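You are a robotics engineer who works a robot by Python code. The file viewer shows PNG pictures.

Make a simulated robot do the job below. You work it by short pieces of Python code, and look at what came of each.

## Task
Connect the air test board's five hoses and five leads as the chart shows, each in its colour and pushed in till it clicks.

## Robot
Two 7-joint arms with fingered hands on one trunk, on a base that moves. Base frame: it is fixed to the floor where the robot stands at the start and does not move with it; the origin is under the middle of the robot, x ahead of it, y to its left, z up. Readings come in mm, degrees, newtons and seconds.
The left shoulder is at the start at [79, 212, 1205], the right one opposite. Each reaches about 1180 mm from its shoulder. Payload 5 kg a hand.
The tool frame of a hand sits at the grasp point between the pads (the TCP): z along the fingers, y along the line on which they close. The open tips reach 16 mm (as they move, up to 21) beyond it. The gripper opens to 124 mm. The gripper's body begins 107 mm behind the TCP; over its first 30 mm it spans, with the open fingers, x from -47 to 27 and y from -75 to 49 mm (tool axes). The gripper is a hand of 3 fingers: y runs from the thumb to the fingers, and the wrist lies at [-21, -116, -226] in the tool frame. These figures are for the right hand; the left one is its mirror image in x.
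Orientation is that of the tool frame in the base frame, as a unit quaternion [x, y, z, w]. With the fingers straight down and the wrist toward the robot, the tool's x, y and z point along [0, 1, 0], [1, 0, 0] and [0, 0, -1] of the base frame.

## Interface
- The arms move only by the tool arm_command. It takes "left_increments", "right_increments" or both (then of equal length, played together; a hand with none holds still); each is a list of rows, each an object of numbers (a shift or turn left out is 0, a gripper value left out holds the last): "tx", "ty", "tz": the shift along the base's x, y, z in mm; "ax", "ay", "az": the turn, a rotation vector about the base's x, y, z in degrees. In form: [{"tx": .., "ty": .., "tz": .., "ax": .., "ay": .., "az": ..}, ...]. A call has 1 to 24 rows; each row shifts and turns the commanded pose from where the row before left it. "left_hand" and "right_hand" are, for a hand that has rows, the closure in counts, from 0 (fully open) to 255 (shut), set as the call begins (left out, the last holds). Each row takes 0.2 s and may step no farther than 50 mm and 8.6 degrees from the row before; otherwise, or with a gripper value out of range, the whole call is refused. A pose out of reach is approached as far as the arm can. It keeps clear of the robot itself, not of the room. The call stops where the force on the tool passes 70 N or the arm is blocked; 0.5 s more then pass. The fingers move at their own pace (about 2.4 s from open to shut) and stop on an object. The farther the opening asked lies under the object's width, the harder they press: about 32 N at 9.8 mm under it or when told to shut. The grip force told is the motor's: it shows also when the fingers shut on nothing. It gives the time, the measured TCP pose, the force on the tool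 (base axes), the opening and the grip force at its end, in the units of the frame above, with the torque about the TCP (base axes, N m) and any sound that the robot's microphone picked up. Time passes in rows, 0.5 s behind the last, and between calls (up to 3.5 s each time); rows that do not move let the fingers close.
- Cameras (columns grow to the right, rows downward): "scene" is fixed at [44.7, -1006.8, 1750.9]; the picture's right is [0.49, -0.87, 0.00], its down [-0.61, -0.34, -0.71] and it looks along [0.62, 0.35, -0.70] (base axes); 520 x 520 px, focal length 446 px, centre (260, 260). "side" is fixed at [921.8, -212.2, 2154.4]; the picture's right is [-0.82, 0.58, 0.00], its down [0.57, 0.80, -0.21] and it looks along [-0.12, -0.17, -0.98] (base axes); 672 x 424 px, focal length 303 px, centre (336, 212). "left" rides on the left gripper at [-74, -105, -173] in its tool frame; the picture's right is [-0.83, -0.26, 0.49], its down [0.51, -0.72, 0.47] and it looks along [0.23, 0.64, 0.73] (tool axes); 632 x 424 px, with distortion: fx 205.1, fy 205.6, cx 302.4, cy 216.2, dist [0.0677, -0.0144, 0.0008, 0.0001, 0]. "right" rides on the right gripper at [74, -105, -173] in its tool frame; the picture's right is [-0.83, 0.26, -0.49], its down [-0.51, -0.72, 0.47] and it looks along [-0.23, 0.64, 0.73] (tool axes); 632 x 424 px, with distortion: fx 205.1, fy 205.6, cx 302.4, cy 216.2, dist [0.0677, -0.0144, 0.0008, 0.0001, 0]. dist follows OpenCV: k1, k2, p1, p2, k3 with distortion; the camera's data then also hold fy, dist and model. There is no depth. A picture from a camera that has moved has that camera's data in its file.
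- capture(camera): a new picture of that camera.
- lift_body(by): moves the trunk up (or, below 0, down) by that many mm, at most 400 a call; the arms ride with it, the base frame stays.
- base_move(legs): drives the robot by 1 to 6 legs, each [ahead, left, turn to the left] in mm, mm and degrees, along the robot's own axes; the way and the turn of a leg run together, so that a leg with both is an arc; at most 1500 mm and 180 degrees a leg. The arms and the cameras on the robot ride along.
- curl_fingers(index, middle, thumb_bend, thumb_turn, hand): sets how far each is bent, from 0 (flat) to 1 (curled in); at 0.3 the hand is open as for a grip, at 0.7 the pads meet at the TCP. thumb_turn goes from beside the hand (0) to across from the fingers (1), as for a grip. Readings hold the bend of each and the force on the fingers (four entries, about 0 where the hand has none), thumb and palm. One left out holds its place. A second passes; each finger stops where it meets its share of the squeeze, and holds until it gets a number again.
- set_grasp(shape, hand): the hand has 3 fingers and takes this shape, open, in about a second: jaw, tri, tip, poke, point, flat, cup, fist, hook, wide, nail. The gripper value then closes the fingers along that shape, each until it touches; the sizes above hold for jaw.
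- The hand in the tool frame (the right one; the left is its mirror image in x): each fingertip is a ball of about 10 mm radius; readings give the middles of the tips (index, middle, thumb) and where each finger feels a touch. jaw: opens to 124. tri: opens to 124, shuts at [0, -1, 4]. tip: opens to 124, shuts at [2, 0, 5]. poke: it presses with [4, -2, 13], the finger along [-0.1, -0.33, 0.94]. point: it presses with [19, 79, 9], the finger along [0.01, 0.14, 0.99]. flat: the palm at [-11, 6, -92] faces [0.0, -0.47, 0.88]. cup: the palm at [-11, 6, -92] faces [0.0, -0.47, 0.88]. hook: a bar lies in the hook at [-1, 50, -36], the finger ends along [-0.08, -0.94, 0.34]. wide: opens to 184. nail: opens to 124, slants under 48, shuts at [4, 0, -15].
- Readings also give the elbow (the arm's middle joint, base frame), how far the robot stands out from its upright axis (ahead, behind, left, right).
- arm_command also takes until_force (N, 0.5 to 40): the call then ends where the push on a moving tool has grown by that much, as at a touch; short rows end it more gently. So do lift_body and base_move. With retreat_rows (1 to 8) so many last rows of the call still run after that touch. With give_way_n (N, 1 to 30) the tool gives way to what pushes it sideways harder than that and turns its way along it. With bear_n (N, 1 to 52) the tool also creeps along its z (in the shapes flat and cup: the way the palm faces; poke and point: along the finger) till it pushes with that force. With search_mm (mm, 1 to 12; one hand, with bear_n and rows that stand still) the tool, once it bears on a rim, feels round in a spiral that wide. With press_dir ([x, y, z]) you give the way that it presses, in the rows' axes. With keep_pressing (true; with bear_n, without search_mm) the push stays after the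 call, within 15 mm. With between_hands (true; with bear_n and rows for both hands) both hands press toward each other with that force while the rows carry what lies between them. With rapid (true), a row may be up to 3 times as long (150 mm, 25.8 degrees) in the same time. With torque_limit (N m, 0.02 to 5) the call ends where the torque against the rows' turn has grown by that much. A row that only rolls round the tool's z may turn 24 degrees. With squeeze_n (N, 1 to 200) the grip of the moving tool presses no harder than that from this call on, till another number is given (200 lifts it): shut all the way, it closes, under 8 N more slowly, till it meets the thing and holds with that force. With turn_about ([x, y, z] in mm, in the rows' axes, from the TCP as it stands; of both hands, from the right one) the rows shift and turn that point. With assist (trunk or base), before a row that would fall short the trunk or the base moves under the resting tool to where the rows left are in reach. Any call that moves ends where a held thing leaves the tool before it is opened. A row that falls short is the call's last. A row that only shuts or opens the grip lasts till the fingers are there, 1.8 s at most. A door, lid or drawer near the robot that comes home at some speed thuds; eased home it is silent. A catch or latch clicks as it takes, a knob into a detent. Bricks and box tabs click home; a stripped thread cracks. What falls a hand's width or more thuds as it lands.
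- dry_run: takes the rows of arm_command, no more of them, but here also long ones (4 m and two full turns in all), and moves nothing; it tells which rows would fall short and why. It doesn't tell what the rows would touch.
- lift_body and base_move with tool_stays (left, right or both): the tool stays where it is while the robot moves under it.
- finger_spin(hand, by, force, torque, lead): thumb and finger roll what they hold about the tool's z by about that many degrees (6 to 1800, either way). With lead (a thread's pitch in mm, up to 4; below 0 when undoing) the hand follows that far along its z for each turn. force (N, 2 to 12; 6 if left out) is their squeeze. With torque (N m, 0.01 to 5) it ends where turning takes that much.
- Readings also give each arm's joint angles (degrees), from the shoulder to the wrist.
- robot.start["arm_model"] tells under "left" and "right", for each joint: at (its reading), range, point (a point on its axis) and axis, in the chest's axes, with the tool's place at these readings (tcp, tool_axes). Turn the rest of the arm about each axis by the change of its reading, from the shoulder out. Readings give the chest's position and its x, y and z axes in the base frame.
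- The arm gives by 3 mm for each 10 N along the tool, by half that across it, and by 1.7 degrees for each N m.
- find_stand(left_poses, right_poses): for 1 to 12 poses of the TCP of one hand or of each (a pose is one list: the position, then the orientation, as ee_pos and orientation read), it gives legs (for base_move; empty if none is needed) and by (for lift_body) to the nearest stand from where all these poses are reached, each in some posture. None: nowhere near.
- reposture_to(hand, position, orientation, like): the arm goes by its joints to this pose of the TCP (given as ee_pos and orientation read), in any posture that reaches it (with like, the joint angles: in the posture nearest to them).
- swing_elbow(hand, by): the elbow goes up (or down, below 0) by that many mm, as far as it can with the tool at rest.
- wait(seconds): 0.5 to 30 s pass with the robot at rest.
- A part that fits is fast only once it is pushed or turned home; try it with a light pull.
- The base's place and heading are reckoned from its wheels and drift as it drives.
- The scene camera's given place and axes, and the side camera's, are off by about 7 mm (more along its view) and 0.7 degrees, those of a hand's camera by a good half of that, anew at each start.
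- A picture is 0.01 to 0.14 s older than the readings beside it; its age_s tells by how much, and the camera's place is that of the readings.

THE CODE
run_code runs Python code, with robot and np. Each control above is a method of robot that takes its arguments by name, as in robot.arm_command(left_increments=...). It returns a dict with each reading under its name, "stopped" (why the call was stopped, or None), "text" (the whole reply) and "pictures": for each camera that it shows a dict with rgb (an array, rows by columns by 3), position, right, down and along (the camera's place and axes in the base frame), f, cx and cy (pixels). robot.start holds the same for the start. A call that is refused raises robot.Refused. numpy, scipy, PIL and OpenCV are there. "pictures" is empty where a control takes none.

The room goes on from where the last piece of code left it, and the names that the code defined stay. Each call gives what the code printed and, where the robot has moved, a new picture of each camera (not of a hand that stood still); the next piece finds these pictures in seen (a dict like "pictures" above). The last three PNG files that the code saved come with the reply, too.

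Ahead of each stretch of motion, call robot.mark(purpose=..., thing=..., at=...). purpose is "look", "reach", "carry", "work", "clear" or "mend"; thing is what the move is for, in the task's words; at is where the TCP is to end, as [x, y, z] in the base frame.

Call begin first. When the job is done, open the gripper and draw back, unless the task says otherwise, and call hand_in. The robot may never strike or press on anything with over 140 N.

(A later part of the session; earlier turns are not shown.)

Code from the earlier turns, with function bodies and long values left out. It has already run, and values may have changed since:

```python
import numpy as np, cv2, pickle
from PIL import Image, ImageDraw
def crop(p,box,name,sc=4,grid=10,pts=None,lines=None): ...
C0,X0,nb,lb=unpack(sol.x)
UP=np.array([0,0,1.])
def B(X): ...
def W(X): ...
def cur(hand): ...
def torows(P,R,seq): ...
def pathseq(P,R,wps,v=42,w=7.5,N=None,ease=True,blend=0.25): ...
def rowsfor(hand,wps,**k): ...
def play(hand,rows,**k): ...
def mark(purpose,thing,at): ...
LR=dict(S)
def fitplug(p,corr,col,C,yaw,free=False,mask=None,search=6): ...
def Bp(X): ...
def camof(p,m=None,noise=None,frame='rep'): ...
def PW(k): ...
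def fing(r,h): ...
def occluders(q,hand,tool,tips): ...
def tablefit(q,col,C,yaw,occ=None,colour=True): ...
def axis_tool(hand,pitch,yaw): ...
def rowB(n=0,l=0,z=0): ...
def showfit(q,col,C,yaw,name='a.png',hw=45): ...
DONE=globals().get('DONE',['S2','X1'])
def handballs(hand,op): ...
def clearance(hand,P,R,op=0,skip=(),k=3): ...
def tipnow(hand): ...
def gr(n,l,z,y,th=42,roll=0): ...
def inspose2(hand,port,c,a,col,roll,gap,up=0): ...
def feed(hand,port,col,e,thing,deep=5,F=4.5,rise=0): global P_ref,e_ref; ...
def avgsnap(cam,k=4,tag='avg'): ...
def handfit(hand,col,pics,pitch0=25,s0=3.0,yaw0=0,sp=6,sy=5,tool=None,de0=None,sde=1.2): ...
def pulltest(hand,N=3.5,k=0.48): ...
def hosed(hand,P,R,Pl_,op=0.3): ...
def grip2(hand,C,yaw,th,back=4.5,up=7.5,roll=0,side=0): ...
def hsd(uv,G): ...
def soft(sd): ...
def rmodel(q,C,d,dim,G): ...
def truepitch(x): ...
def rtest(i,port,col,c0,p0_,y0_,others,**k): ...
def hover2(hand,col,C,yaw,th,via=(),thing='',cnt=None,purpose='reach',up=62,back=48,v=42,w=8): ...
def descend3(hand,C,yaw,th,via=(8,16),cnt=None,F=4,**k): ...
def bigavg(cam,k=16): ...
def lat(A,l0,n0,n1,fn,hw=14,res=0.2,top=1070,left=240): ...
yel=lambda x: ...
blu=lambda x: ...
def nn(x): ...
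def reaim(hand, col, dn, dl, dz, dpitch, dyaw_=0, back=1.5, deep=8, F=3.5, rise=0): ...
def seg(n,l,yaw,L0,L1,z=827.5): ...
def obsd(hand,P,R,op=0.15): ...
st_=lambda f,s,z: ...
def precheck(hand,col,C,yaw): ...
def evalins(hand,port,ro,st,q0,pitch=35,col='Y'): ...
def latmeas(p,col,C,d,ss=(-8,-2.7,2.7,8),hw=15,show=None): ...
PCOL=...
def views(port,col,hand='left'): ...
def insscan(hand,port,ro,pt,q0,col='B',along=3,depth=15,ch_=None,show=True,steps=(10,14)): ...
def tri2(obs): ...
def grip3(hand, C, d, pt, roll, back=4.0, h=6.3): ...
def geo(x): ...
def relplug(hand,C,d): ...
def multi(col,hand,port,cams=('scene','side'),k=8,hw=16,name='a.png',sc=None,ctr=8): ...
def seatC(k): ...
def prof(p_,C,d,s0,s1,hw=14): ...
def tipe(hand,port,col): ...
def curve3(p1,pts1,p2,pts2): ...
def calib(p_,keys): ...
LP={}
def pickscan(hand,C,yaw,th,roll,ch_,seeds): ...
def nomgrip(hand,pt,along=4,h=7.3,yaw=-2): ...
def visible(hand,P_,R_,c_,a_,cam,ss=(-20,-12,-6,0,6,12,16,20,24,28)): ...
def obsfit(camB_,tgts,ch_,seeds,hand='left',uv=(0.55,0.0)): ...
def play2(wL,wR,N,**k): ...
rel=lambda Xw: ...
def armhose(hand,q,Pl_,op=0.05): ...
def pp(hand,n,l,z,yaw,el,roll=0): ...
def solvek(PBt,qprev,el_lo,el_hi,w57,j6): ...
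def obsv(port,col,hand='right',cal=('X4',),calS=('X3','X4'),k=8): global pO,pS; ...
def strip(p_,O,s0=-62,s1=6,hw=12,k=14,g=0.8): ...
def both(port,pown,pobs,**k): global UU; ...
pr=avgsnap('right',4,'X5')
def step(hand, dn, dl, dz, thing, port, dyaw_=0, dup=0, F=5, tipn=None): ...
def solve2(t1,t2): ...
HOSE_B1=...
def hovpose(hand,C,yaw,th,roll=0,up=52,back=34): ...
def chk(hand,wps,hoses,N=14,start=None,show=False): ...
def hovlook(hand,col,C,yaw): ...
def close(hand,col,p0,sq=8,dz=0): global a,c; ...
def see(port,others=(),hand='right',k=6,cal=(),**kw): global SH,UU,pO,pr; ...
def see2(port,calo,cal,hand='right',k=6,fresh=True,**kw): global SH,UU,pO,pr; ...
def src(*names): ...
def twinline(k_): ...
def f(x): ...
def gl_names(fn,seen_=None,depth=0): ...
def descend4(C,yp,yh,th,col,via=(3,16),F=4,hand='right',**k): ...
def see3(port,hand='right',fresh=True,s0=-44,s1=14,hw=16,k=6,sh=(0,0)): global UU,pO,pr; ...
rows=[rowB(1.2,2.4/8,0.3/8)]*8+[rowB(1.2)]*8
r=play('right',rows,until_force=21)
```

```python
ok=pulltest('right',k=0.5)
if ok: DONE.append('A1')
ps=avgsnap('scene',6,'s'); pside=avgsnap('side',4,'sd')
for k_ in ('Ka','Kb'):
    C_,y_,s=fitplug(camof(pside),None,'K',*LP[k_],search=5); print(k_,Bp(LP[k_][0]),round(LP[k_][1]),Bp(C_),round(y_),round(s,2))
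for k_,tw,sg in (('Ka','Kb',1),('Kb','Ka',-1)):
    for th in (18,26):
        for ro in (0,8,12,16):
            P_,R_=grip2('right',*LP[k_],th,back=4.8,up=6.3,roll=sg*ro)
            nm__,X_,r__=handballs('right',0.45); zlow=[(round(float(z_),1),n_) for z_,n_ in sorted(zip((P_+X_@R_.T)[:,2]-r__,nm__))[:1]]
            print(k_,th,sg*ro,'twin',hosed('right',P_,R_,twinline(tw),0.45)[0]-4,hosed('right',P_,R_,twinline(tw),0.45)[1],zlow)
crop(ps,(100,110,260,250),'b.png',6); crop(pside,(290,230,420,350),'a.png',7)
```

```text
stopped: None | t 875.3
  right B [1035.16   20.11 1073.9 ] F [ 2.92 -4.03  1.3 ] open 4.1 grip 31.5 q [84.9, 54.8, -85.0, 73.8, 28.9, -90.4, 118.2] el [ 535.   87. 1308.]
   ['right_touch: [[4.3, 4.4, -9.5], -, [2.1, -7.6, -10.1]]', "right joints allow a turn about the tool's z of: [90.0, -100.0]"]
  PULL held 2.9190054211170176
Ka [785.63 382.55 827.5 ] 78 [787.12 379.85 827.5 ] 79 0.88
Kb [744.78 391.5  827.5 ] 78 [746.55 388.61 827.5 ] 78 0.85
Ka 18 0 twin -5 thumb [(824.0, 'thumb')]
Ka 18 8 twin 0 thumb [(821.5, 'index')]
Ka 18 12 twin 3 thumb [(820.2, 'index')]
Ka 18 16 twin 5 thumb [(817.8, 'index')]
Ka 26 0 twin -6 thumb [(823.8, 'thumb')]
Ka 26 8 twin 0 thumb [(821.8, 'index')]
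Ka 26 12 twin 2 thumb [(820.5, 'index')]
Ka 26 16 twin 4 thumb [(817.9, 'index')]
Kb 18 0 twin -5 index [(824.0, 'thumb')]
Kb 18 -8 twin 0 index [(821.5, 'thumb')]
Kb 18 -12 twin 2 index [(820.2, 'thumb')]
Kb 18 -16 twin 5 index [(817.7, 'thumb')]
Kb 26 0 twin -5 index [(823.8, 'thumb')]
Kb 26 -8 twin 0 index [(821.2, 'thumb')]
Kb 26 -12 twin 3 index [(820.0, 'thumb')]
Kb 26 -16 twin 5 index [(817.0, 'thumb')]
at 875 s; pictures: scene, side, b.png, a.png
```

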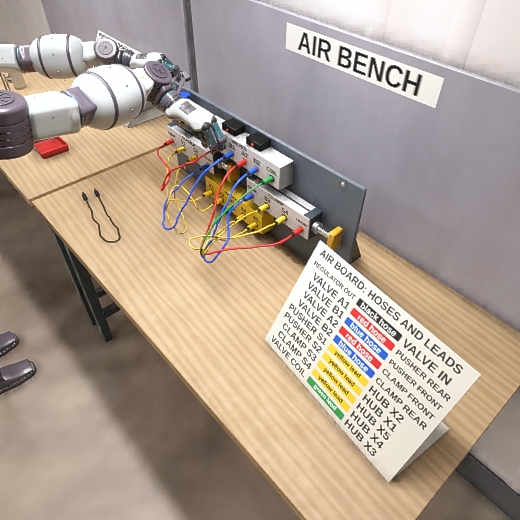

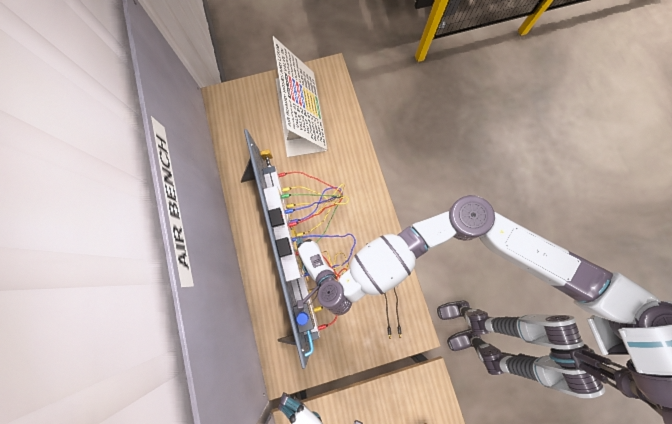

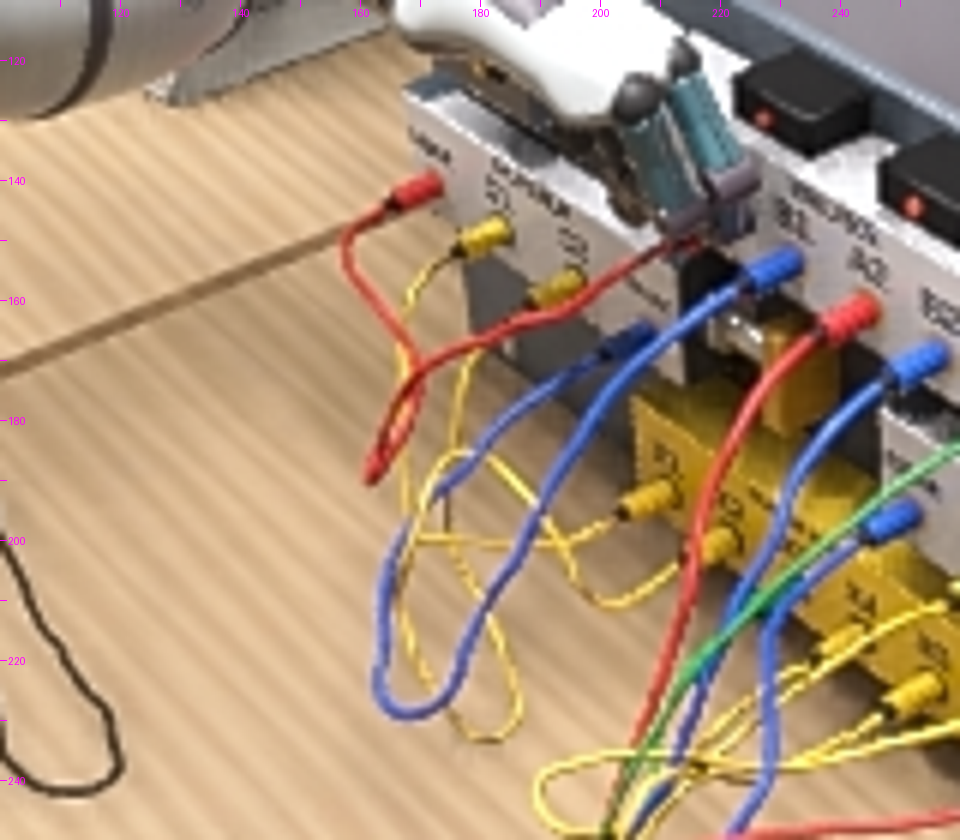

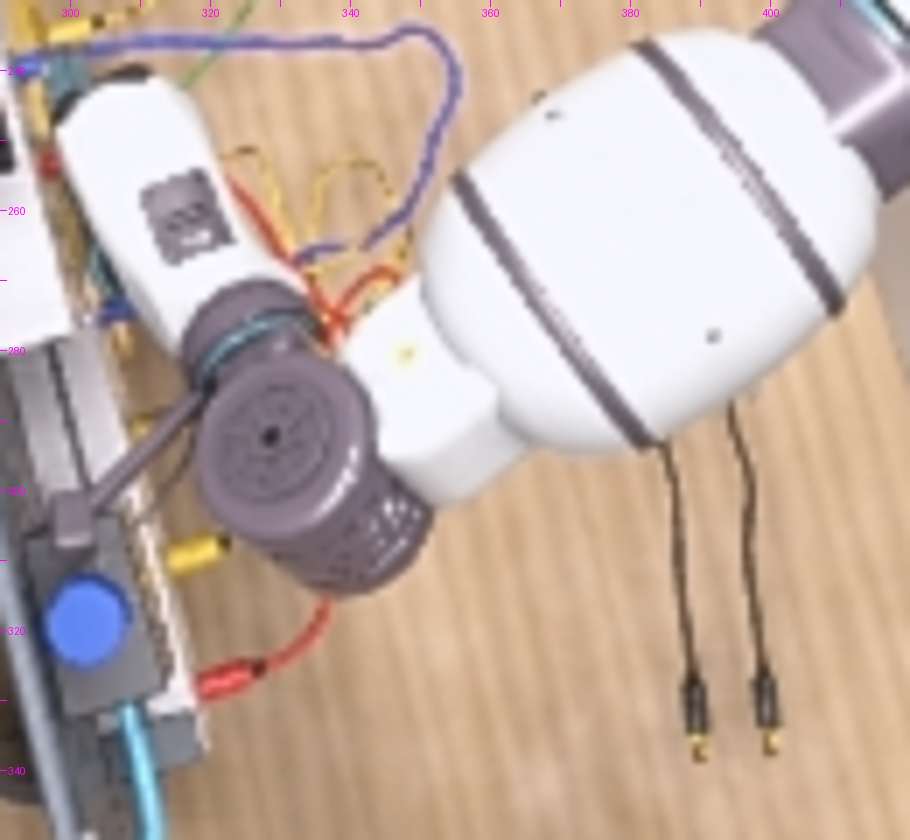

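```python
o_=curve3(ps,[(205,155),(195,162),(180,166.5),(170,171),(162,189),(163,163),(157.5,151)],pside,[(318,251),(323,256),(331,266),(338,275),(343,268),(347,270),(339,278),(337,315),(333,322),(327,325.5)])
HOSE_A1=np.array([[1050,-5,1081],[1010,-5,1080],[975,8,1062],[945,50,1035],[915,115,995],[880,100,945],[915,130,985],[950,235,980],[1000,268,980],[1050,270,981]],float)
P,R=cur('right')
P1=P-R[:,2]*18-nb*14; P2=P1-R[:,2]*10-nb*50+UP*6
out_=[(P1,R),(P2,R)]
Hv,Gp=hovpose('right',*LP['Ka'],20,roll=9,up=52,back=26)
via=[gr(865,150,1110,28,20,-6),gr(795,295,1000,62,20,6)]
o=chk('right',out_+via+[Hv,Gp],[HOSE_A1,HOSE_B1],N=18,show=True)
```

```text
(205, 155) []
(195, 162) [[968.0, 17.0, 1052.0]]
(180, 166.5) [[946.0, 66.0, 1023.0], [946.0, 68.0, 1022.0]]
(170, 171) [[931.0, 103.0, 996.0], [931.0, 105.0, 994.0], [1028.0, 284.0, 864.0]]
(162, 189) [[890.0, 97.0, 951.0], [977.0, 263.0, 821.0]]
(163, 163) [[904.0, 89.0, 1042.0], [915.0, 109.0, 1028.0], [950.0, 176.0, 981.0], [1002.0, 273.0, 913.0]]
(157.5, 151) [[897.0, 97.0, 1080.0], [899.0, 100.0, 1079.0], [973.0, 243.0, 985.0]]
  worst ((36, 'valves', 'thumb'), array([1003.,   -2., 1092.]), array([ 86.,  59., -85.,  81.,  29., -94., 119.]), np.float64(0.0), array([ 509.,   38., 1315.]))
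  end ((57, 'table', 'palm'), array([785., 380., 817.]), array([ 66.,  66., -95., 112.,  32., -40.,  93.]), np.float64(0.0), array([ 428.,    7., 1246.])) max err 0.0
  hoses [(24, 'thumb'), (41, 'index')] margin 19 camarm (-92, 56) every row is in reach
    (36, 'valves', 'thumb') [1003.   -2. 1092.] [ 86.  59. -85.  81.  29. -94. 119.] [ 509.   38. 1315.] [(24, 'thumb'), (41, 'index')]
    (70, 'valves', 'index') [ 969.    5. 1103.] [ 86.  63. -84.  89.  30. -96. 120.] [ 480.   18. 1321.] [(52, 'thumb'), (66, 'index')]
    (94, 'valves', 'index') [ 943.   30. 1107.] [ 85.  67. -84.  97.  31. -95. 120.] [ 450.    1. 1327.] [(61, 'index'), (81, 'index')]
    (110, 'valves', 'index') [ 924.   60. 1107.] [ 85.  70. -83. 104.  33. -92. 119.] [ 426.  -11. 1331.] [(85, 'index'), (114, 'index')]
    (126, 'valves', 'index') [ 904.   89. 1108.] [ 84.  73. -83. 110.  34. -88. 118.] [ 402.  -20. 1335.] [(94, 'index'), (137, 'index')]
    (143, 'valves', 'index') [ 885.  119. 1109.] [ 84.  76. -83. 115.  35. -84. 117.] [ 381.  -28. 1340.] [(111, 'index'), (163, 'index')]
    (160, 'valves', 'index') [ 867.  148. 1106.] [ 83.  79. -83. 119.  37. -80. 115.] [ 362.  -34. 1343.] [(118, 'index'), (178, 'index')]
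    (168, 'reg', 'index') [ 853.  175. 1091.] [ 82.  80. -84. 122.  38. -75. 113.] [ 352.  -37. 1343.] [(119, 'index'), (180, 'index')]
    (171, 'reg', 'index') [ 840.  202. 1071.] [ 81.  80. -85. 123.  39. -71. 110.] [ 347.  -38. 1342.] [(114, 'index'), (180, 'index')]
    (178, 'reg', 'index') [ 827.  228. 1051.] [ 80.  81. -86. 124.  40. -66. 107.] [ 344.  -38. 1339.] [(111, 'index'), (184, 'index')]
    (185, 'reg', 'index') [ 815.  254. 1031.] [ 78.  80. -87. 125.  41. -61. 103.] [ 344.  -38. 1336.] [(112, 'index'), (198, 'index')]
    (192, 'reg', 'index') [ 802.  281. 1010.] [ 77.  80. -88. 125.  42. -57.  99.] [ 348.  -37. 1331.] [(111, 'index'), (205, 'index')]
    (197, 'pusher', 'index') [793. 302. 982.] [ 76.  78. -89. 124.  42. -53.  96.] [ 356.  -34. 1323.] [(108, 'index'), (222, 'index')]
    (190, 'table', 'palm') [789. 318. 949.] [ 74.  77. -91. 122.  41. -49.  94.] [ 368.  -29. 1312.] [(106, 'index'), (211, 'palm')]
    (156, 'table', 'palm') [785. 333. 916.] [ 72.  74. -93. 120.  40. -46.  91.] [ 381.  -23. 1299.] [(120, 'palm'), (221, 'palm')]
    (123, 'table', 'palm') [781. 348. 883.] [ 70.  72. -94. 118.  39. -43.  89.] [ 396.  -16. 1285.] [(126, 'palm'), (228, 'palm')]
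    (89, 'table', 'palm') [782. 364. 850.] [ 68.  69. -95. 115.  36. -41.  90.] [ 412.   -6. 1267.] [(132, 'palm'), (234, 'palm')]
    (57, 'table', 'palm') [785. 380. 817.] [ 66.  66. -95. 112.  32. -40.  93.] [ 428.    7. 1246.] [(137, 'palm'), (241, 'palm')]
at 875 s; pictures: scene, side
```

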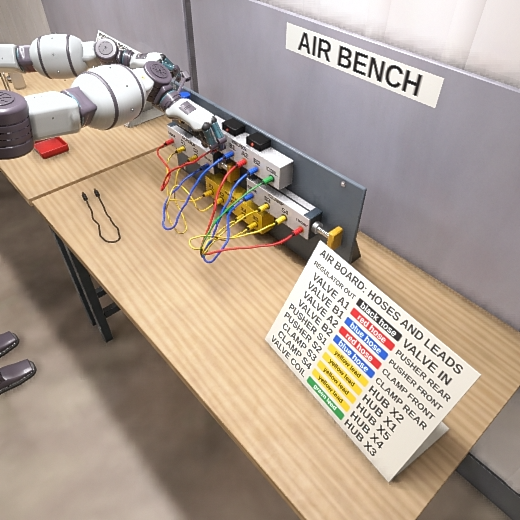

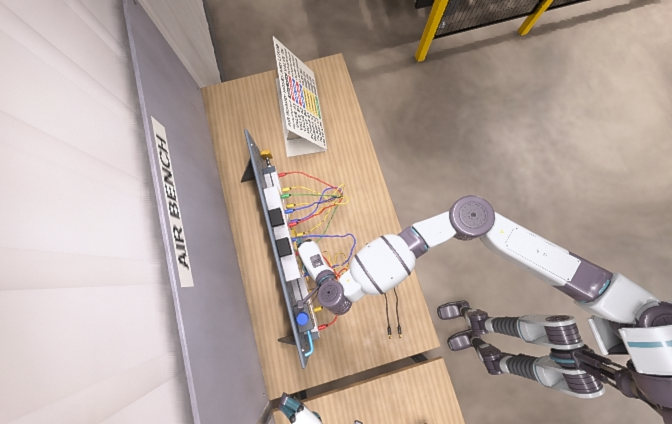

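```python
mark('clear','second red hose in VALVE A1',P2)
r=play('right',[rowB(1.2,-1.0),rowB(0)]+torows(P,R,pathseq(P,R,out_,v=16)),right_hand=218,until_force=12)
if not r['stopped']:
    mark('reach','black hose plug (for VALVE IN)',Gp[0])
    rows=rowsfor('right',via+[Hv],v=40,w=8); print(len(rows))
    r=play('right',rows)
    p=avgsnap('right',3,'hover'); q=camof(p); oc=occluders(q,'right',cur('right'),LR['right_fingertips'])
    C_,y_,s=tablefit(q,'K',*LP['Ka'],oc,colour=False); print(Bp(C_),y_,s); showfit(q,'K',C_,y_)
    Cb,yb,s=tablefit(q,'K',*LP['Kb'],oc,colour=False); print(Bp(Cb),yb,s)
```

```text
stopped: None | t 879.4
  right B [ 963.01   28.13 1103.9 ] F [ 0.41  0.05 -0.3 ] open 19.6 grip 0.1 q [85.3, 63.5, -84.3, 89.3, 29.9, -97.0, 120.4] el [ 475.   43. 1320.]
   ["right joints allow a turn about the tool's z of: [70.0, -270.0]"]
15
stopped: None | t 883.1
  right B [779.3  380.46 868.7 ] F [-0.02 -1.08  0.  ] open 19.6 grip 0.2 q [70.1, 70.8, -95.3, 116.2, 38.6, -41.0, 88.0] el [ 402.   15. 1280.]
   ["right joints allow a turn about the tool's z of: [120.0, -30.0]"]
[785.36 382.84 827.5 ] 77.88014017885517 487.06318859821
[744.43 391.6  827.5 ] 78.03611004887719 615.9759433881737
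at 883 s; pictures: scene, right, side, a.png
```

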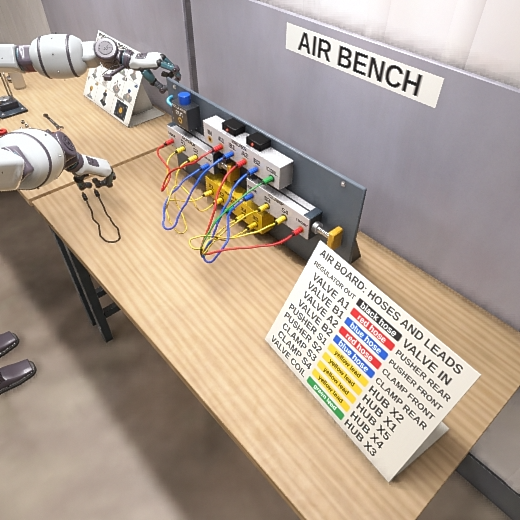

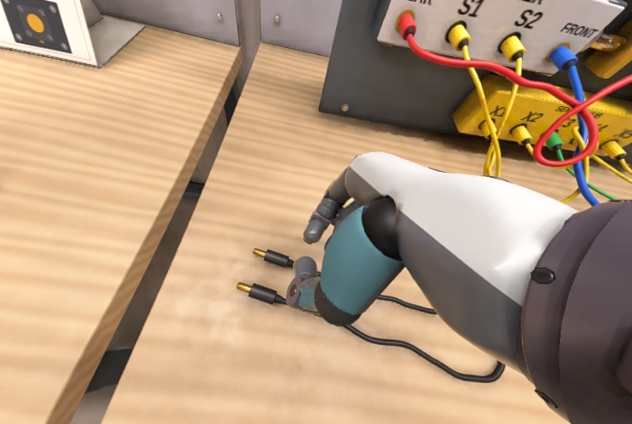

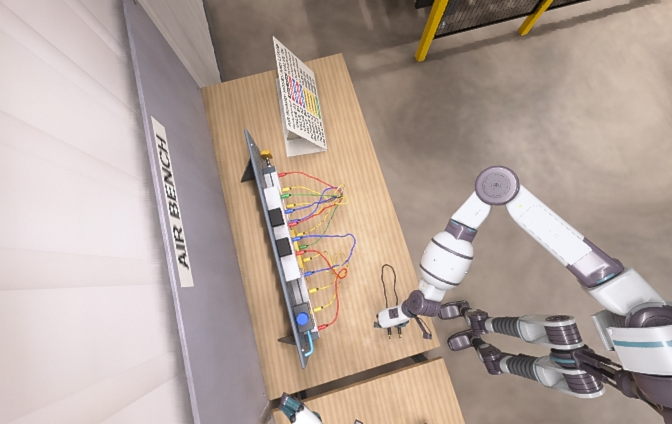

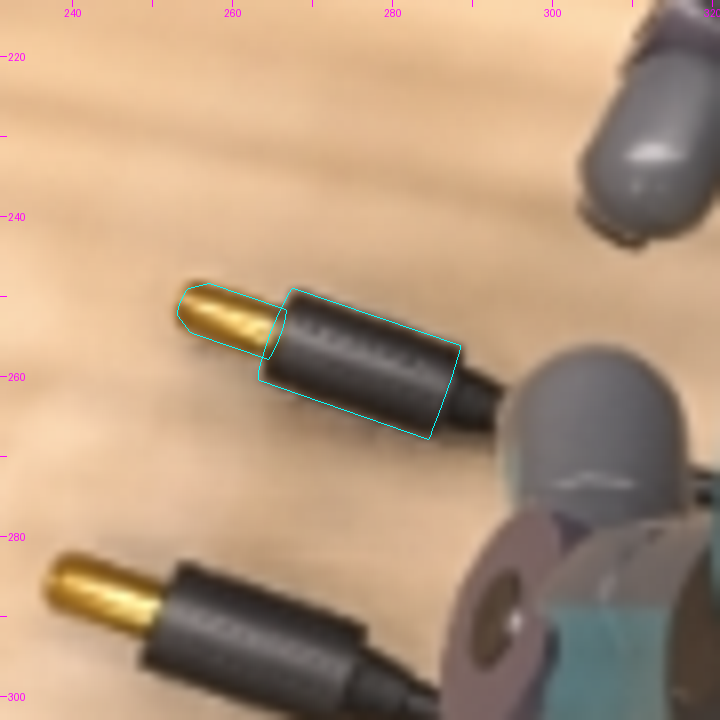

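```python
C,y2,res=descend4(C_,y_,y_-2,20,'K',via=(4,16),back=4.8,up=6.0,roll=9,side=-0.3,F=3.5)
print(LR['right_touch'] if 'right_touch' in LR else None)
```

```text
stopped: None | t 885.9
  right B [787.13 406.33 818.  ] F [-0.6  -0.12  1.5 ] open 19.1 grip 0.1 q [64.9, 65.3, -94.0, 112.2, 31.6, -41.7, 95.1] el [ 427.   37. 1242.]
   ["right joints allow a turn about the tool's z of: [120.0, -360.0]"]
  off [ 0.8  -0.28  0.03] tips [[806.0, 373.4, 830.4], [780.2, 346.9, 867.7], [767.6, 380.7, 837.3]] ff [0.3, 0.0, 0.1, 0.0, 0.1, 0.0]
  plug [785.7 383.1 827.5] 78.1 balls: behind 5.7 left -2.3 up 6.3
[[4.3, 4.4, -9.5], None, [2.1, -7.6, -10.1]]
at 886 s; pictures: scene, right, side, a.png
```

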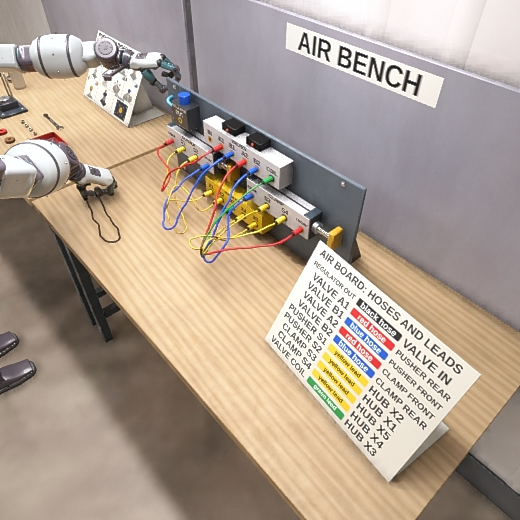

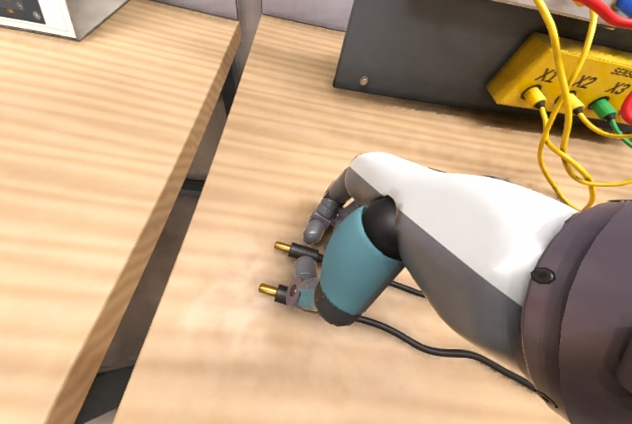

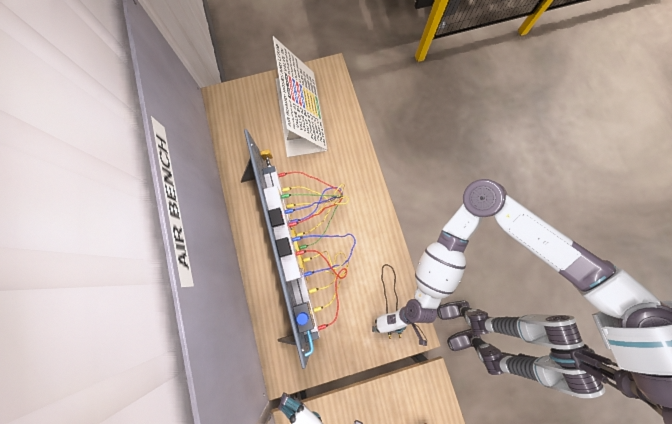

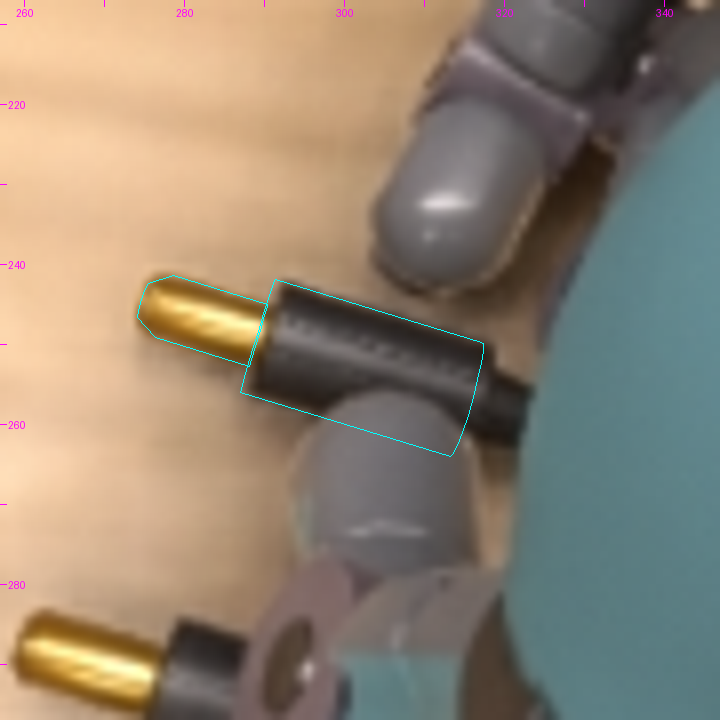

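```python
r=play('right',[dict(tz=0),dict(tz=0)],right_hand=255,squeeze_n=8); fing(r,'right')
p=avgsnap('right',2,'shut'); c,a=handfit('right','K',[p],pitch0=20,s0=3.2,yaw0=-3,sp=1.5,sy=2,de0=6.0)
for ro in (-6,-12,-18):
    P_,R_=inspose2('right','IN',c,a,'K',ro,-15); print(ro,clearance('right',P_,R_,0,skip=('IN',),k=4),clearance('right',P_,R_,0.45,skip=('IN',),k=2),hosed('right',P_,R_,HOSE_A1,0.1),hosed('right',P_,R_,HOSE_A1,0.45))
Pi,Ri=inspose2('right','IN',c,a,'K',-11,20,up=-2); P,R=cur('right')
wps=[(P+UP*28+W([0,-3,0]),R),pp('right',795,340,960,68,16,5),pp('right',822,235,1062,48,18,0),pp('right',870,125,1108,24,14,-6)]
w2=[pp('right',950,62,1092,6,4,-10),(Pi,Ri)]
o=chk('right',wps+w2+[inspose2('right','IN',c,a,'K',-11,-15)],[HOSE_A1],N=20,show=True)
```

```text
stopped: None | t 887.2
  right B [786.91 406.35 817.9 ] F [ 0.09  0.04 -0.3 ] open 9.3 grip 4.7 q [64.9, 65.3, -94.0, 112.3, 31.6, -41.7, 95.1] el [ 427.   37. 1242.]
   ['left_mean force: [-0.24, -0.06, -0.24]', 'right_mean force: [0.0, 0.19, 0.94]', 'right_touch: [[3.1, 6.2, -9.6], -, [4.1, -7.3, -10.4]]', "right joints allow a turn about the tool's z of: [120.0, -360.0]"]
  tips [[7.0, 13.4, -14.4], [-13.8, -3.5, -61.6], [3.3, -16.0, -16.3]] ff [5.5, 0.0, 0.1, 0.1, 5.7, 0.0] bend [0.74, 0.95, 0.5, 1.0] mom [ 0.02 -0.02  0.02]
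in hand: centre [ 7.24 -2.02 -8.75] pitch 19.3 yaw -3.0 along 4.2 dy -0.50 h 5.5 (prior 6.0) score 325
-6 [(7.9, 'valves', 'index'), (9.1, 'A1', 'index'), (24.6, 'sol', 'index'), (49.9, 'pusher', 'thumb')] [(4.9, 'A1', 'index'), (7.9, 'valves', 'thumb')] (13, 'index') (10, 'index')
-12 [(7.9, 'valves', 'index'), (12.1, 'A1', 'index'), (23.6, 'sol', 'index'), (46.7, 'reg', 'thumb')] [(7.9, 'valves', 'thumb'), (8.6, 'A1', 'index')] (16, 'index') (14, 'index')
-18 [(7.9, 'valves', 'index'), (15.4, 'A1', 'index'), (23.7, 'sol', 'index'), (40.4, 'reg', 'thumb')] [(8.0, 'valves', 'thumb'), (12.6, 'A1', 'index')] (20, 'index') (18, 'index')
  worst ((8, 'valves', 'thumb'), array([1032.,   46., 1071.]), array([ 81.,  55., -78.,  80.,  29., -93., 123.]), np.float64(0.0), array([ 528.,   58., 1289.]))
  end ((8, 'valves', 'thumb'), array([1032.,   46., 1071.]), array([ 81.,  55., -78.,  80.,  29., -93., 123.]), np.float64(0.0), array([ 528.,   58., 1289.])) max err 0.0
  hoses [(20, 'index')] margin 18 camarm (-93, 53) every row is in reach
    (88, 'table', 'palm') [786. 373. 850.] [ 66.  68. -93. 115.  33. -42.  95.] [ 415.   -1. 1260.] [(132, 'palm')]
    (118, 'table', 'palm') [788. 365. 881.] [ 67.  71. -92. 117.  33. -41.  98.] [ 396.  -12. 1275.] [(119, 'palm')]
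    (146, 'table', 'palm') [791. 355. 911.] [ 66.  74. -90. 120.  32. -38. 102.] [ 376.  -22. 1288.] [(128, 'palm')]
    (173, 'table', 'palm') [794. 345. 942.] [ 66.  77. -88. 122.  31. -37. 106.] [ 356.  -30. 1301.] [(125, 'index')]
    (198, 'pusher', 'index') [798. 329. 969.] [ 66.  80. -86. 123.  30. -37. 111.] [ 338.  -36. 1313.] [(109, 'index')]
    (197, 'pusher', 'index') [804. 307. 992.] [ 67.  82. -85. 124.  29. -39. 115.] [ 324.  -40. 1324.] [(105, 'index')]
    (195, 'reg', 'index') [ 809.  284. 1014.] [ 67.  84. -84. 125.  28. -42. 118.] [ 312.  -43. 1334.] [(107, 'index')]
    (194, 'reg', 'index') [ 815.  261. 1036.] [ 68.  85. -82. 126.  28. -44. 121.] [ 301.  -46. 1343.] [(117, 'index')]
    (192, 'reg', 'index') [ 822.  237. 1057.] [ 69.  87. -81. 126.  28. -48. 124.] [ 294.  -47. 1349.] [(117, 'index')]
    (188, 'reg', 'index') [ 832.  213. 1071.] [ 70.  87. -80. 126.  28. -53. 126.] [ 295.  -47. 1351.] [(121, 'index')]
    (184, 'reg', 'index') [ 842.  189. 1081.] [ 71.  86. -79. 125.  28. -59. 128.] [ 301.  -46. 1349.] [(117, 'index')]
    (179, 'reg', 'index') [ 853.  165. 1091.] [ 72.  85. -79. 124.  28. -64. 129.] [ 309.  -45. 1347.] [(113, 'index')]
    (171, 'valves', 'index') [ 863.  141. 1101.] [ 73.  83. -78. 122.  28. -69. 131.] [ 320.  -43. 1344.] [(111, 'index')]
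    (156, 'valves', 'index') [ 879.  120. 1105.] [ 74.  81. -77. 119.  29. -75. 131.] [ 340.  -38. 1337.] [(106, 'index')]
    (137, 'valves', 'index') [ 899.  102. 1102.] [ 75.  77. -77. 114.  29. -81. 130.] [ 369.  -30. 1327.] [(88, 'index')]
    (117, 'valves', 'index') [ 921.   85. 1098.] [ 76.  73. -77. 109.  30. -86. 129.] [ 400.  -19. 1318.] [(71, 'index')]
    (96, 'valves', 'index') [ 943.   69. 1093.] [ 78.  69. -77. 102.  30. -90. 128.] [ 432.   -4. 1309.] [(61, 'index')]
    (70, 'valves', 'index') [ 970.   55. 1083.] [ 79.  63. -77.  94.  30. -94. 126.] [ 470.   16. 1301.] [(44, 'index')]
    (40, 'valves', 'index') [1001.   48. 1075.] [ 80.  59. -78.  86.  30. -94. 124.] [ 503.   39. 1294.] [(20, 'index')]
    (8, 'valves', 'thumb') [1032.   46. 1071.] [ 81.  55. -78.  80.  29. -93. 123.] [ 528.   58. 1289.] [(21, 'index')]
at 887 s; pictures: scene, right, side, fit.png
```

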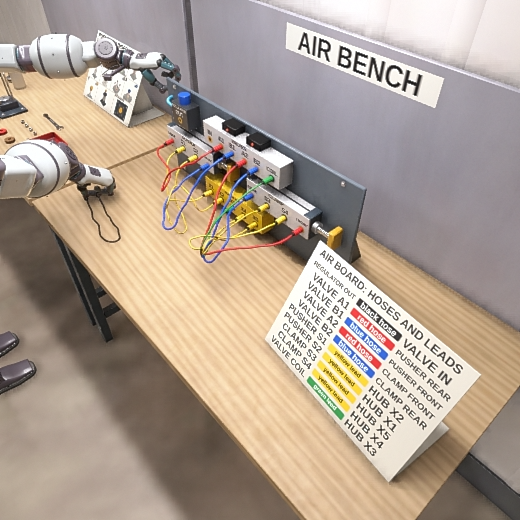

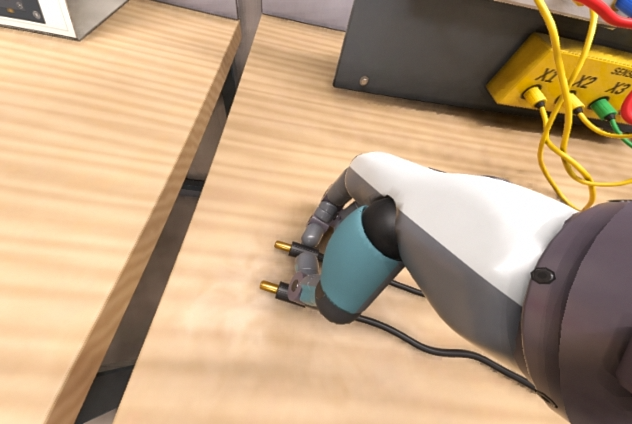

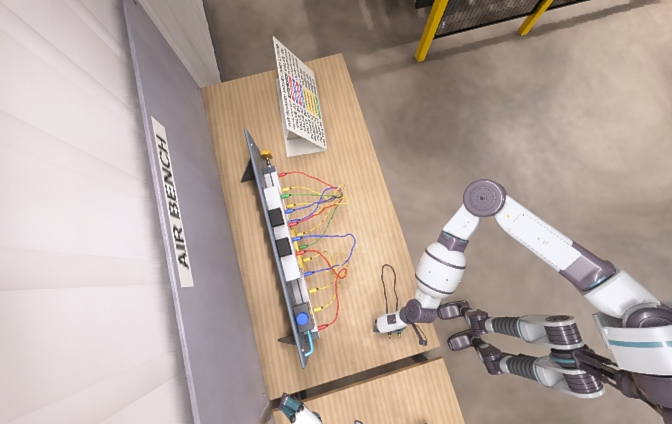

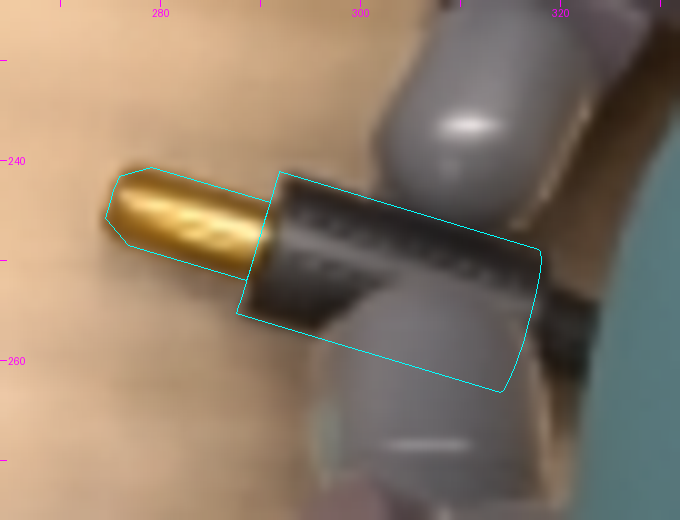

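```python
mark('carry','black hose plug to VALVE IN',Pi)
rows=rowsfor('right',wps,v=27,w=7); print(len(rows))
r=play('right',rows,squeeze_n=200,right_hand=255); fing(r,'right')
p=avgsnap('right',3,'mid'); c,a=handfit('right','K',[p],pitch0=18,s0=2.0,yaw0=-2,sp=4,de0=5.5,sde=1.5)
```

```text
18
stopped: None | t 891.3
  right B [ 871.93  152.82 1109.3 ] F [-0.1  -0.57  0.  ] open 4.5 grip 14.2 q [73.6, 82.4, -76.6, 120.4, 28.5, -72.8, 131.0] el [ 328.  -13. 1341.]
   ['right_touch: [[3.1, 6.0, -8.3], -, [1.8, -7.7, -7.7]]', "right joints allow a turn about the tool's z of: [70.0, -80.0]"]
  tips [[8.1, 11.5, -13.9], [-13.3, -2.0, -72.6], [1.8, -15.9, -17.0]] ff [16.4, 0.0, 0.0, 0.1, 17.1, 0.0] bend [0.74, 1.0, 0.5, 1.0] mom [ 0.04 -0.01  0.  ]
in hand: centre [ 6.7  -2.09 -7.64] pitch 16.6 yaw 1.7 along 3.9 dy -0.01 h 7.0 (prior 5.5) score 442
at 891 s; pictures: scene, right, side, fit.png
```

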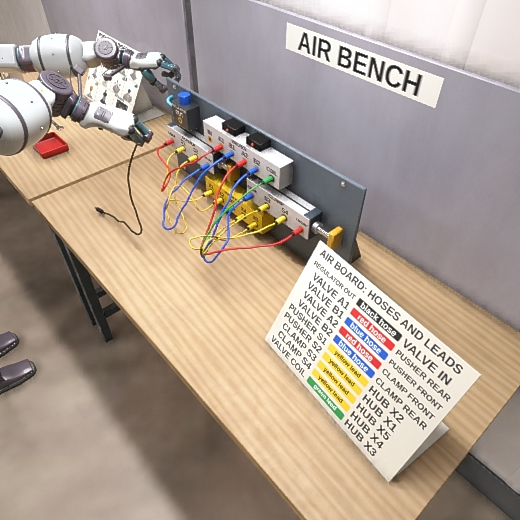

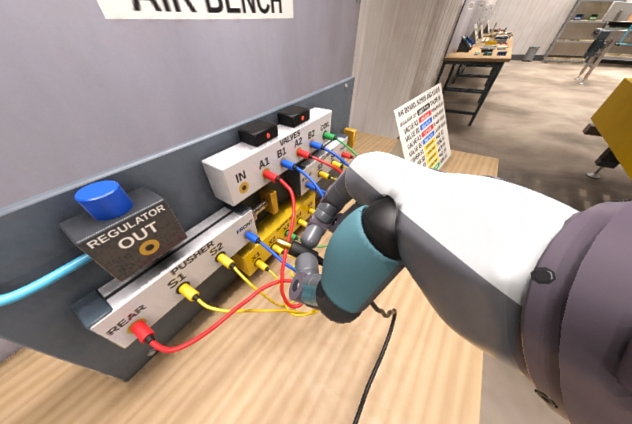

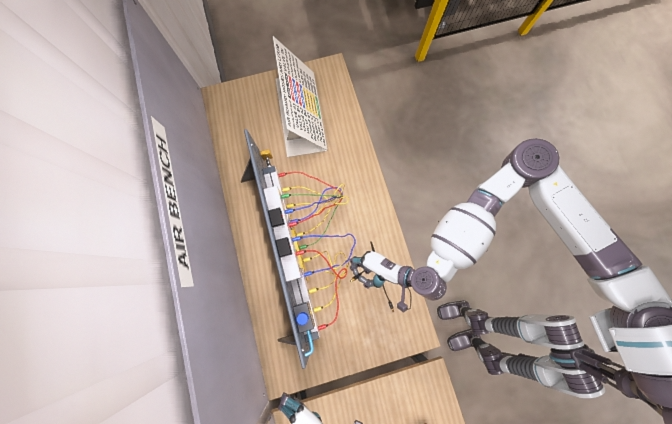

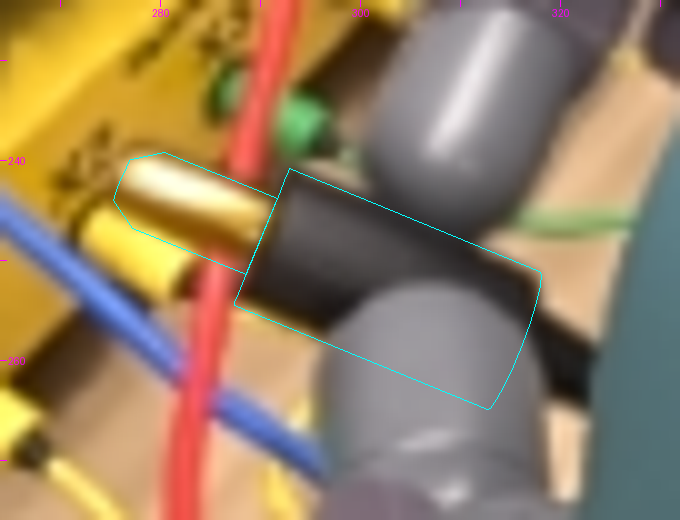

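```python
a=axis_tool('right',14.5,0)
Pi,Ri=inspose2('right','IN',c,a,'K',-10,21,up=-2)
w2=[pp('right',950,62,1090,6,4,-9),(Pi,Ri)]
o=chk('right',w2+[inspose2('right','IN',c,a,'K',-10,-15)],[HOSE_A1],N=8)
r=play('right',rowsfor('right',w2,v=24,w=6)); fing(r,'right')
see3('IN',k=10)
c,a=handfit('right','K',[pr],pitch0=13,s0=1.6,yaw0=0,sp=5,de0=7); print(tipe('right','IN','K'))
```

```text
worst ((6, 'valves', 'index'), array([1032.,   47., 1073.]), array([ 82.,  54., -78.,  77.,  32., -93., 116.]), np.float64(0.0), array([ 534.,   62., 1294.]))
  end ((6, 'valves', 'index'), array([1032.,   47., 1073.]), array([ 82.,  54., -78.,  77.,  32., -93., 116.]), np.float64(0.0), array([ 534.,   62., 1294.])) max err 0.0
  hoses [(13, 'index')] margin 20 camarm (-97, 47) every row is in reach
stopped: None | t 894.4
  right B [ 999.27   74.63 1073.9 ] F [ 0.27 -0.43 -0.6 ] open 3.9 grip 14.0 q [82.0, 57.6, -79.0, 83.3, 34.0, -95.8, 117.2] el [ 512.   70. 1301.]
   ['right_touch: [[3.3, 6.0, -8.8], -, [1.1, -6.5, -9.6]]', "right joints allow a turn about the tool's z of: [80.0, -260.0]"]
  tips [[5.9, 12.4, -14.1], [-13.3, -2.0, -72.6], [2.9, -14.5, -15.6]] ff [22.3, 0.1, 0.1, 0.0, 23.2, 0.1] bend [0.74, 1.0, 0.5, 1.0] mom [ 0.    0.   -0.02]
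[[0.76, -0.65], [-0.08, 1.0]]
in hand: centre [ 7.09 -1.46 -7.17] pitch 15.6 yaw 3.1 along 4.7 dy -0.66 h 6.7 (prior 7.0) score 549
(array([-18.8 ,  -1.69,  -0.54]), array([-3.31, -2.24]))
at 894 s; pictures: scene, right, side, a.png, fit.png
```

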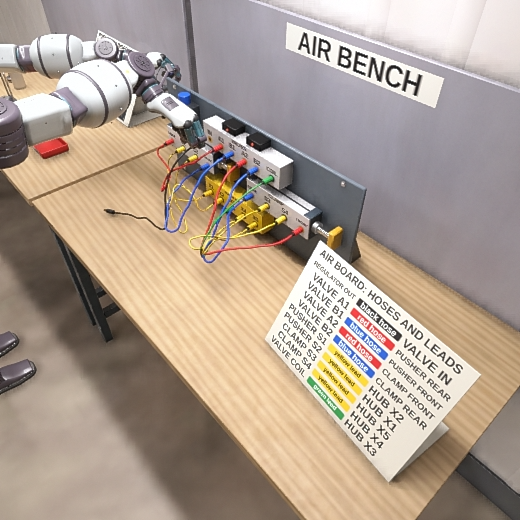

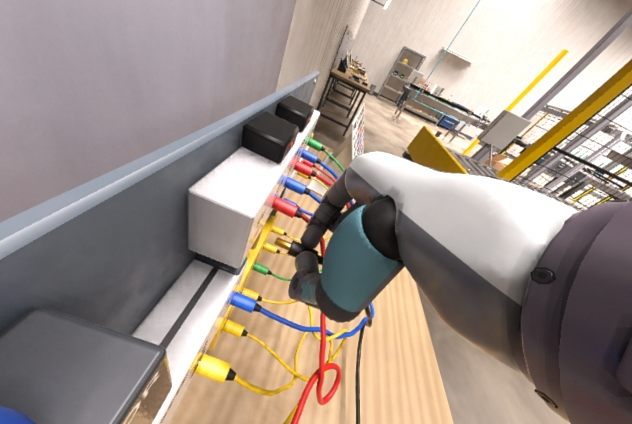

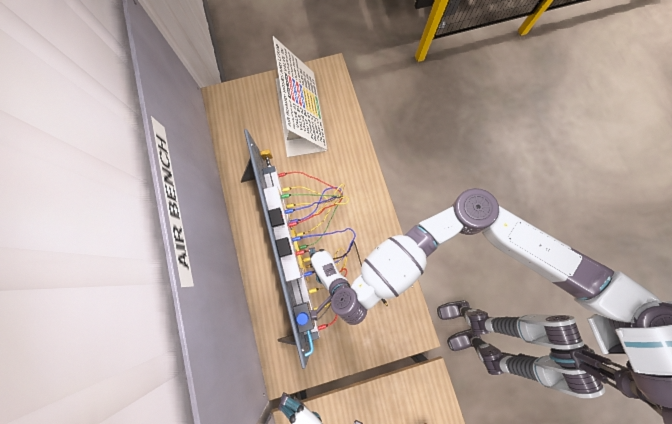

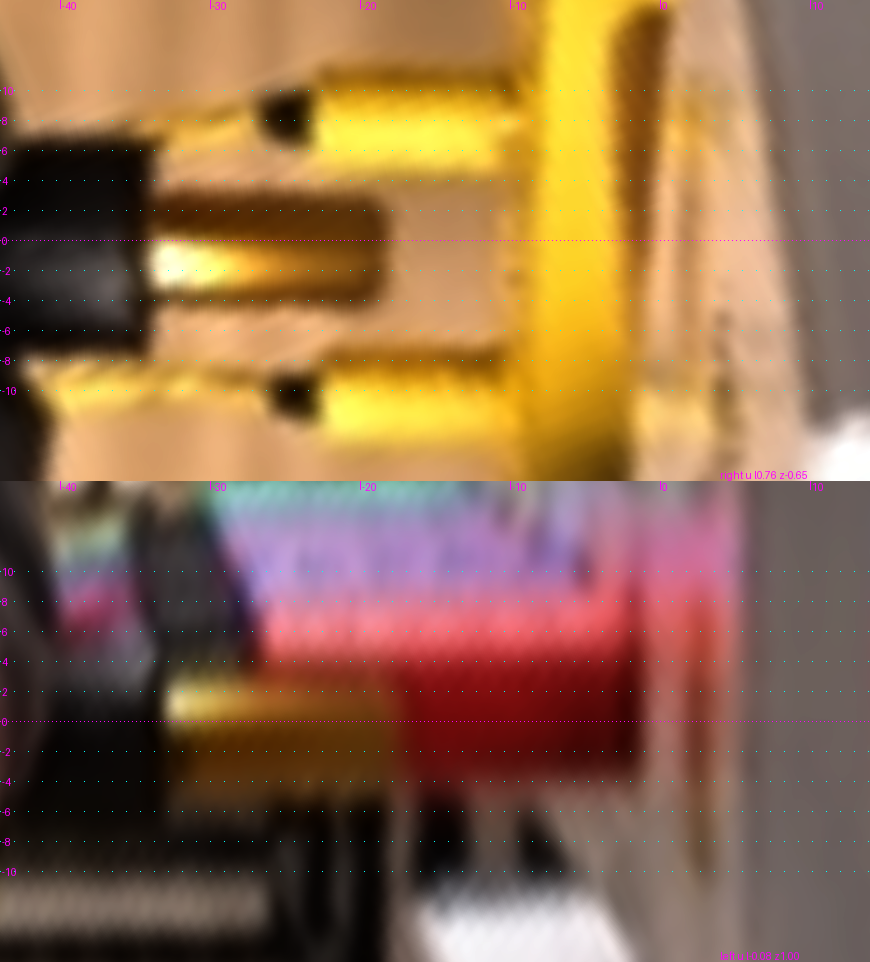

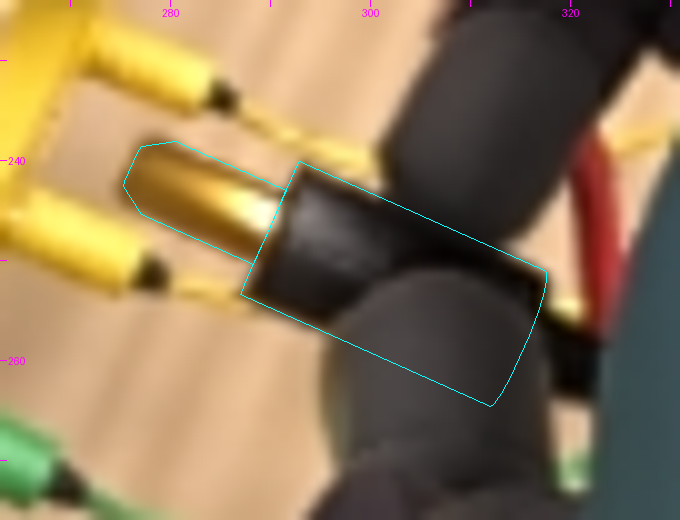

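```python
for k_ in ('A1','B1','PF'): print(k_,np.round(latmeas(pr,PCOL[k_],seatC(k_),nb)[3],1),np.round(B(latmeas(pr,PCOL[k_],seatC(k_),nb)[0]),2))
i1,_=strip(pr,PW('A1'),s0=-44,s1=14,hw=12,k=15,g=1.0); i2,_=strip(pO,PW('A1'),s0=-44,s1=14,hw=12,k=15,g=1.0); i3,_=strip(pO,PW('OUT'),s0=-44,s1=14,hw=14,k=15,g=1.0)
Image.fromarray(np.vstack([i1,i2,i3])).save('a.png')
```

```text
A1 [-2.4 -1.9 -1.2 -0.6] [ 0.   -0.64  0.77]
B1 [0.3 0.4 0.6 0.8] [ 0.   -0.55  0.84]
PF [0.4 0.4 0.2 0.1] [-0.    0.91 -0.41]
at 894 s; pictures: a.png
```

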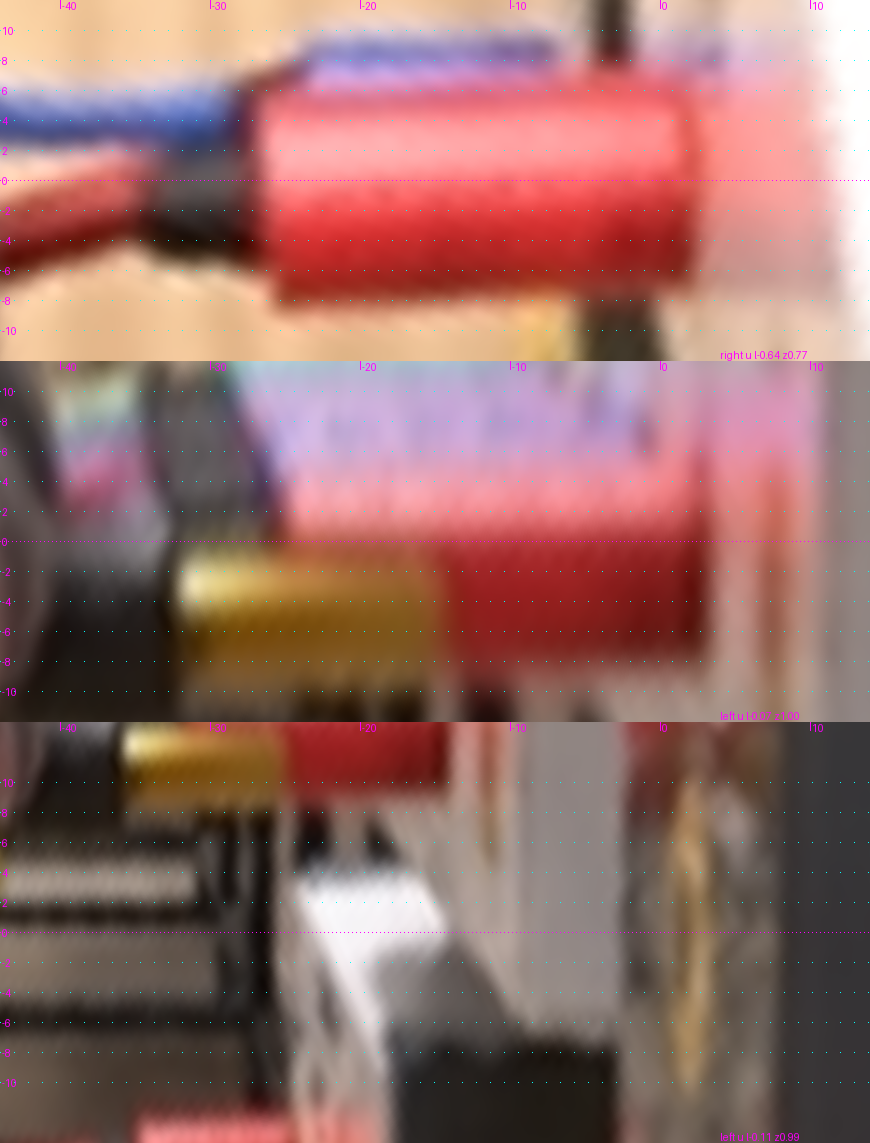

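```python
r=feed('right','IN','K',np.array([-20.0,-1.4,0.2]),'black hose plug into VALVE IN',deep=6.5,F=3.6)
see3('IN',k=8,s0=-50,s1=10)
```

```text
stopped: stopped in row 12 (right hand): the force on the tool changed by as much as was asked; the commanded pose now lies on the row's line, as far along as the tool got | t 897.5
  right B [1023.21   74.41 1072.2 ] F [ 0.53 -1.4  -0.5 ] open 4.9 grip 27.2 q [82.4, 54.4, -78.7, 78.3, 33.1, -94.8, 115.4] el [ 532.   88. 1292.]
   ['right_touch: [[3.2, 4.8, -7.8], -, [0.0, -8.3, -7.7]]', "right joints allow a turn about the tool's z of: [90.0, -210.0]", "stopped in row 12 (right hand): the force on the tool changed by as much as was asked; the commanded pose now lies on the row's line, as far along as the tool got"]
  tip at [ 3.94 -1.62 -1.5 ]
[[0.75, -0.66], [-0.07, 1.0]]
at 897 s; pictures: scene, right, side, a.png
```

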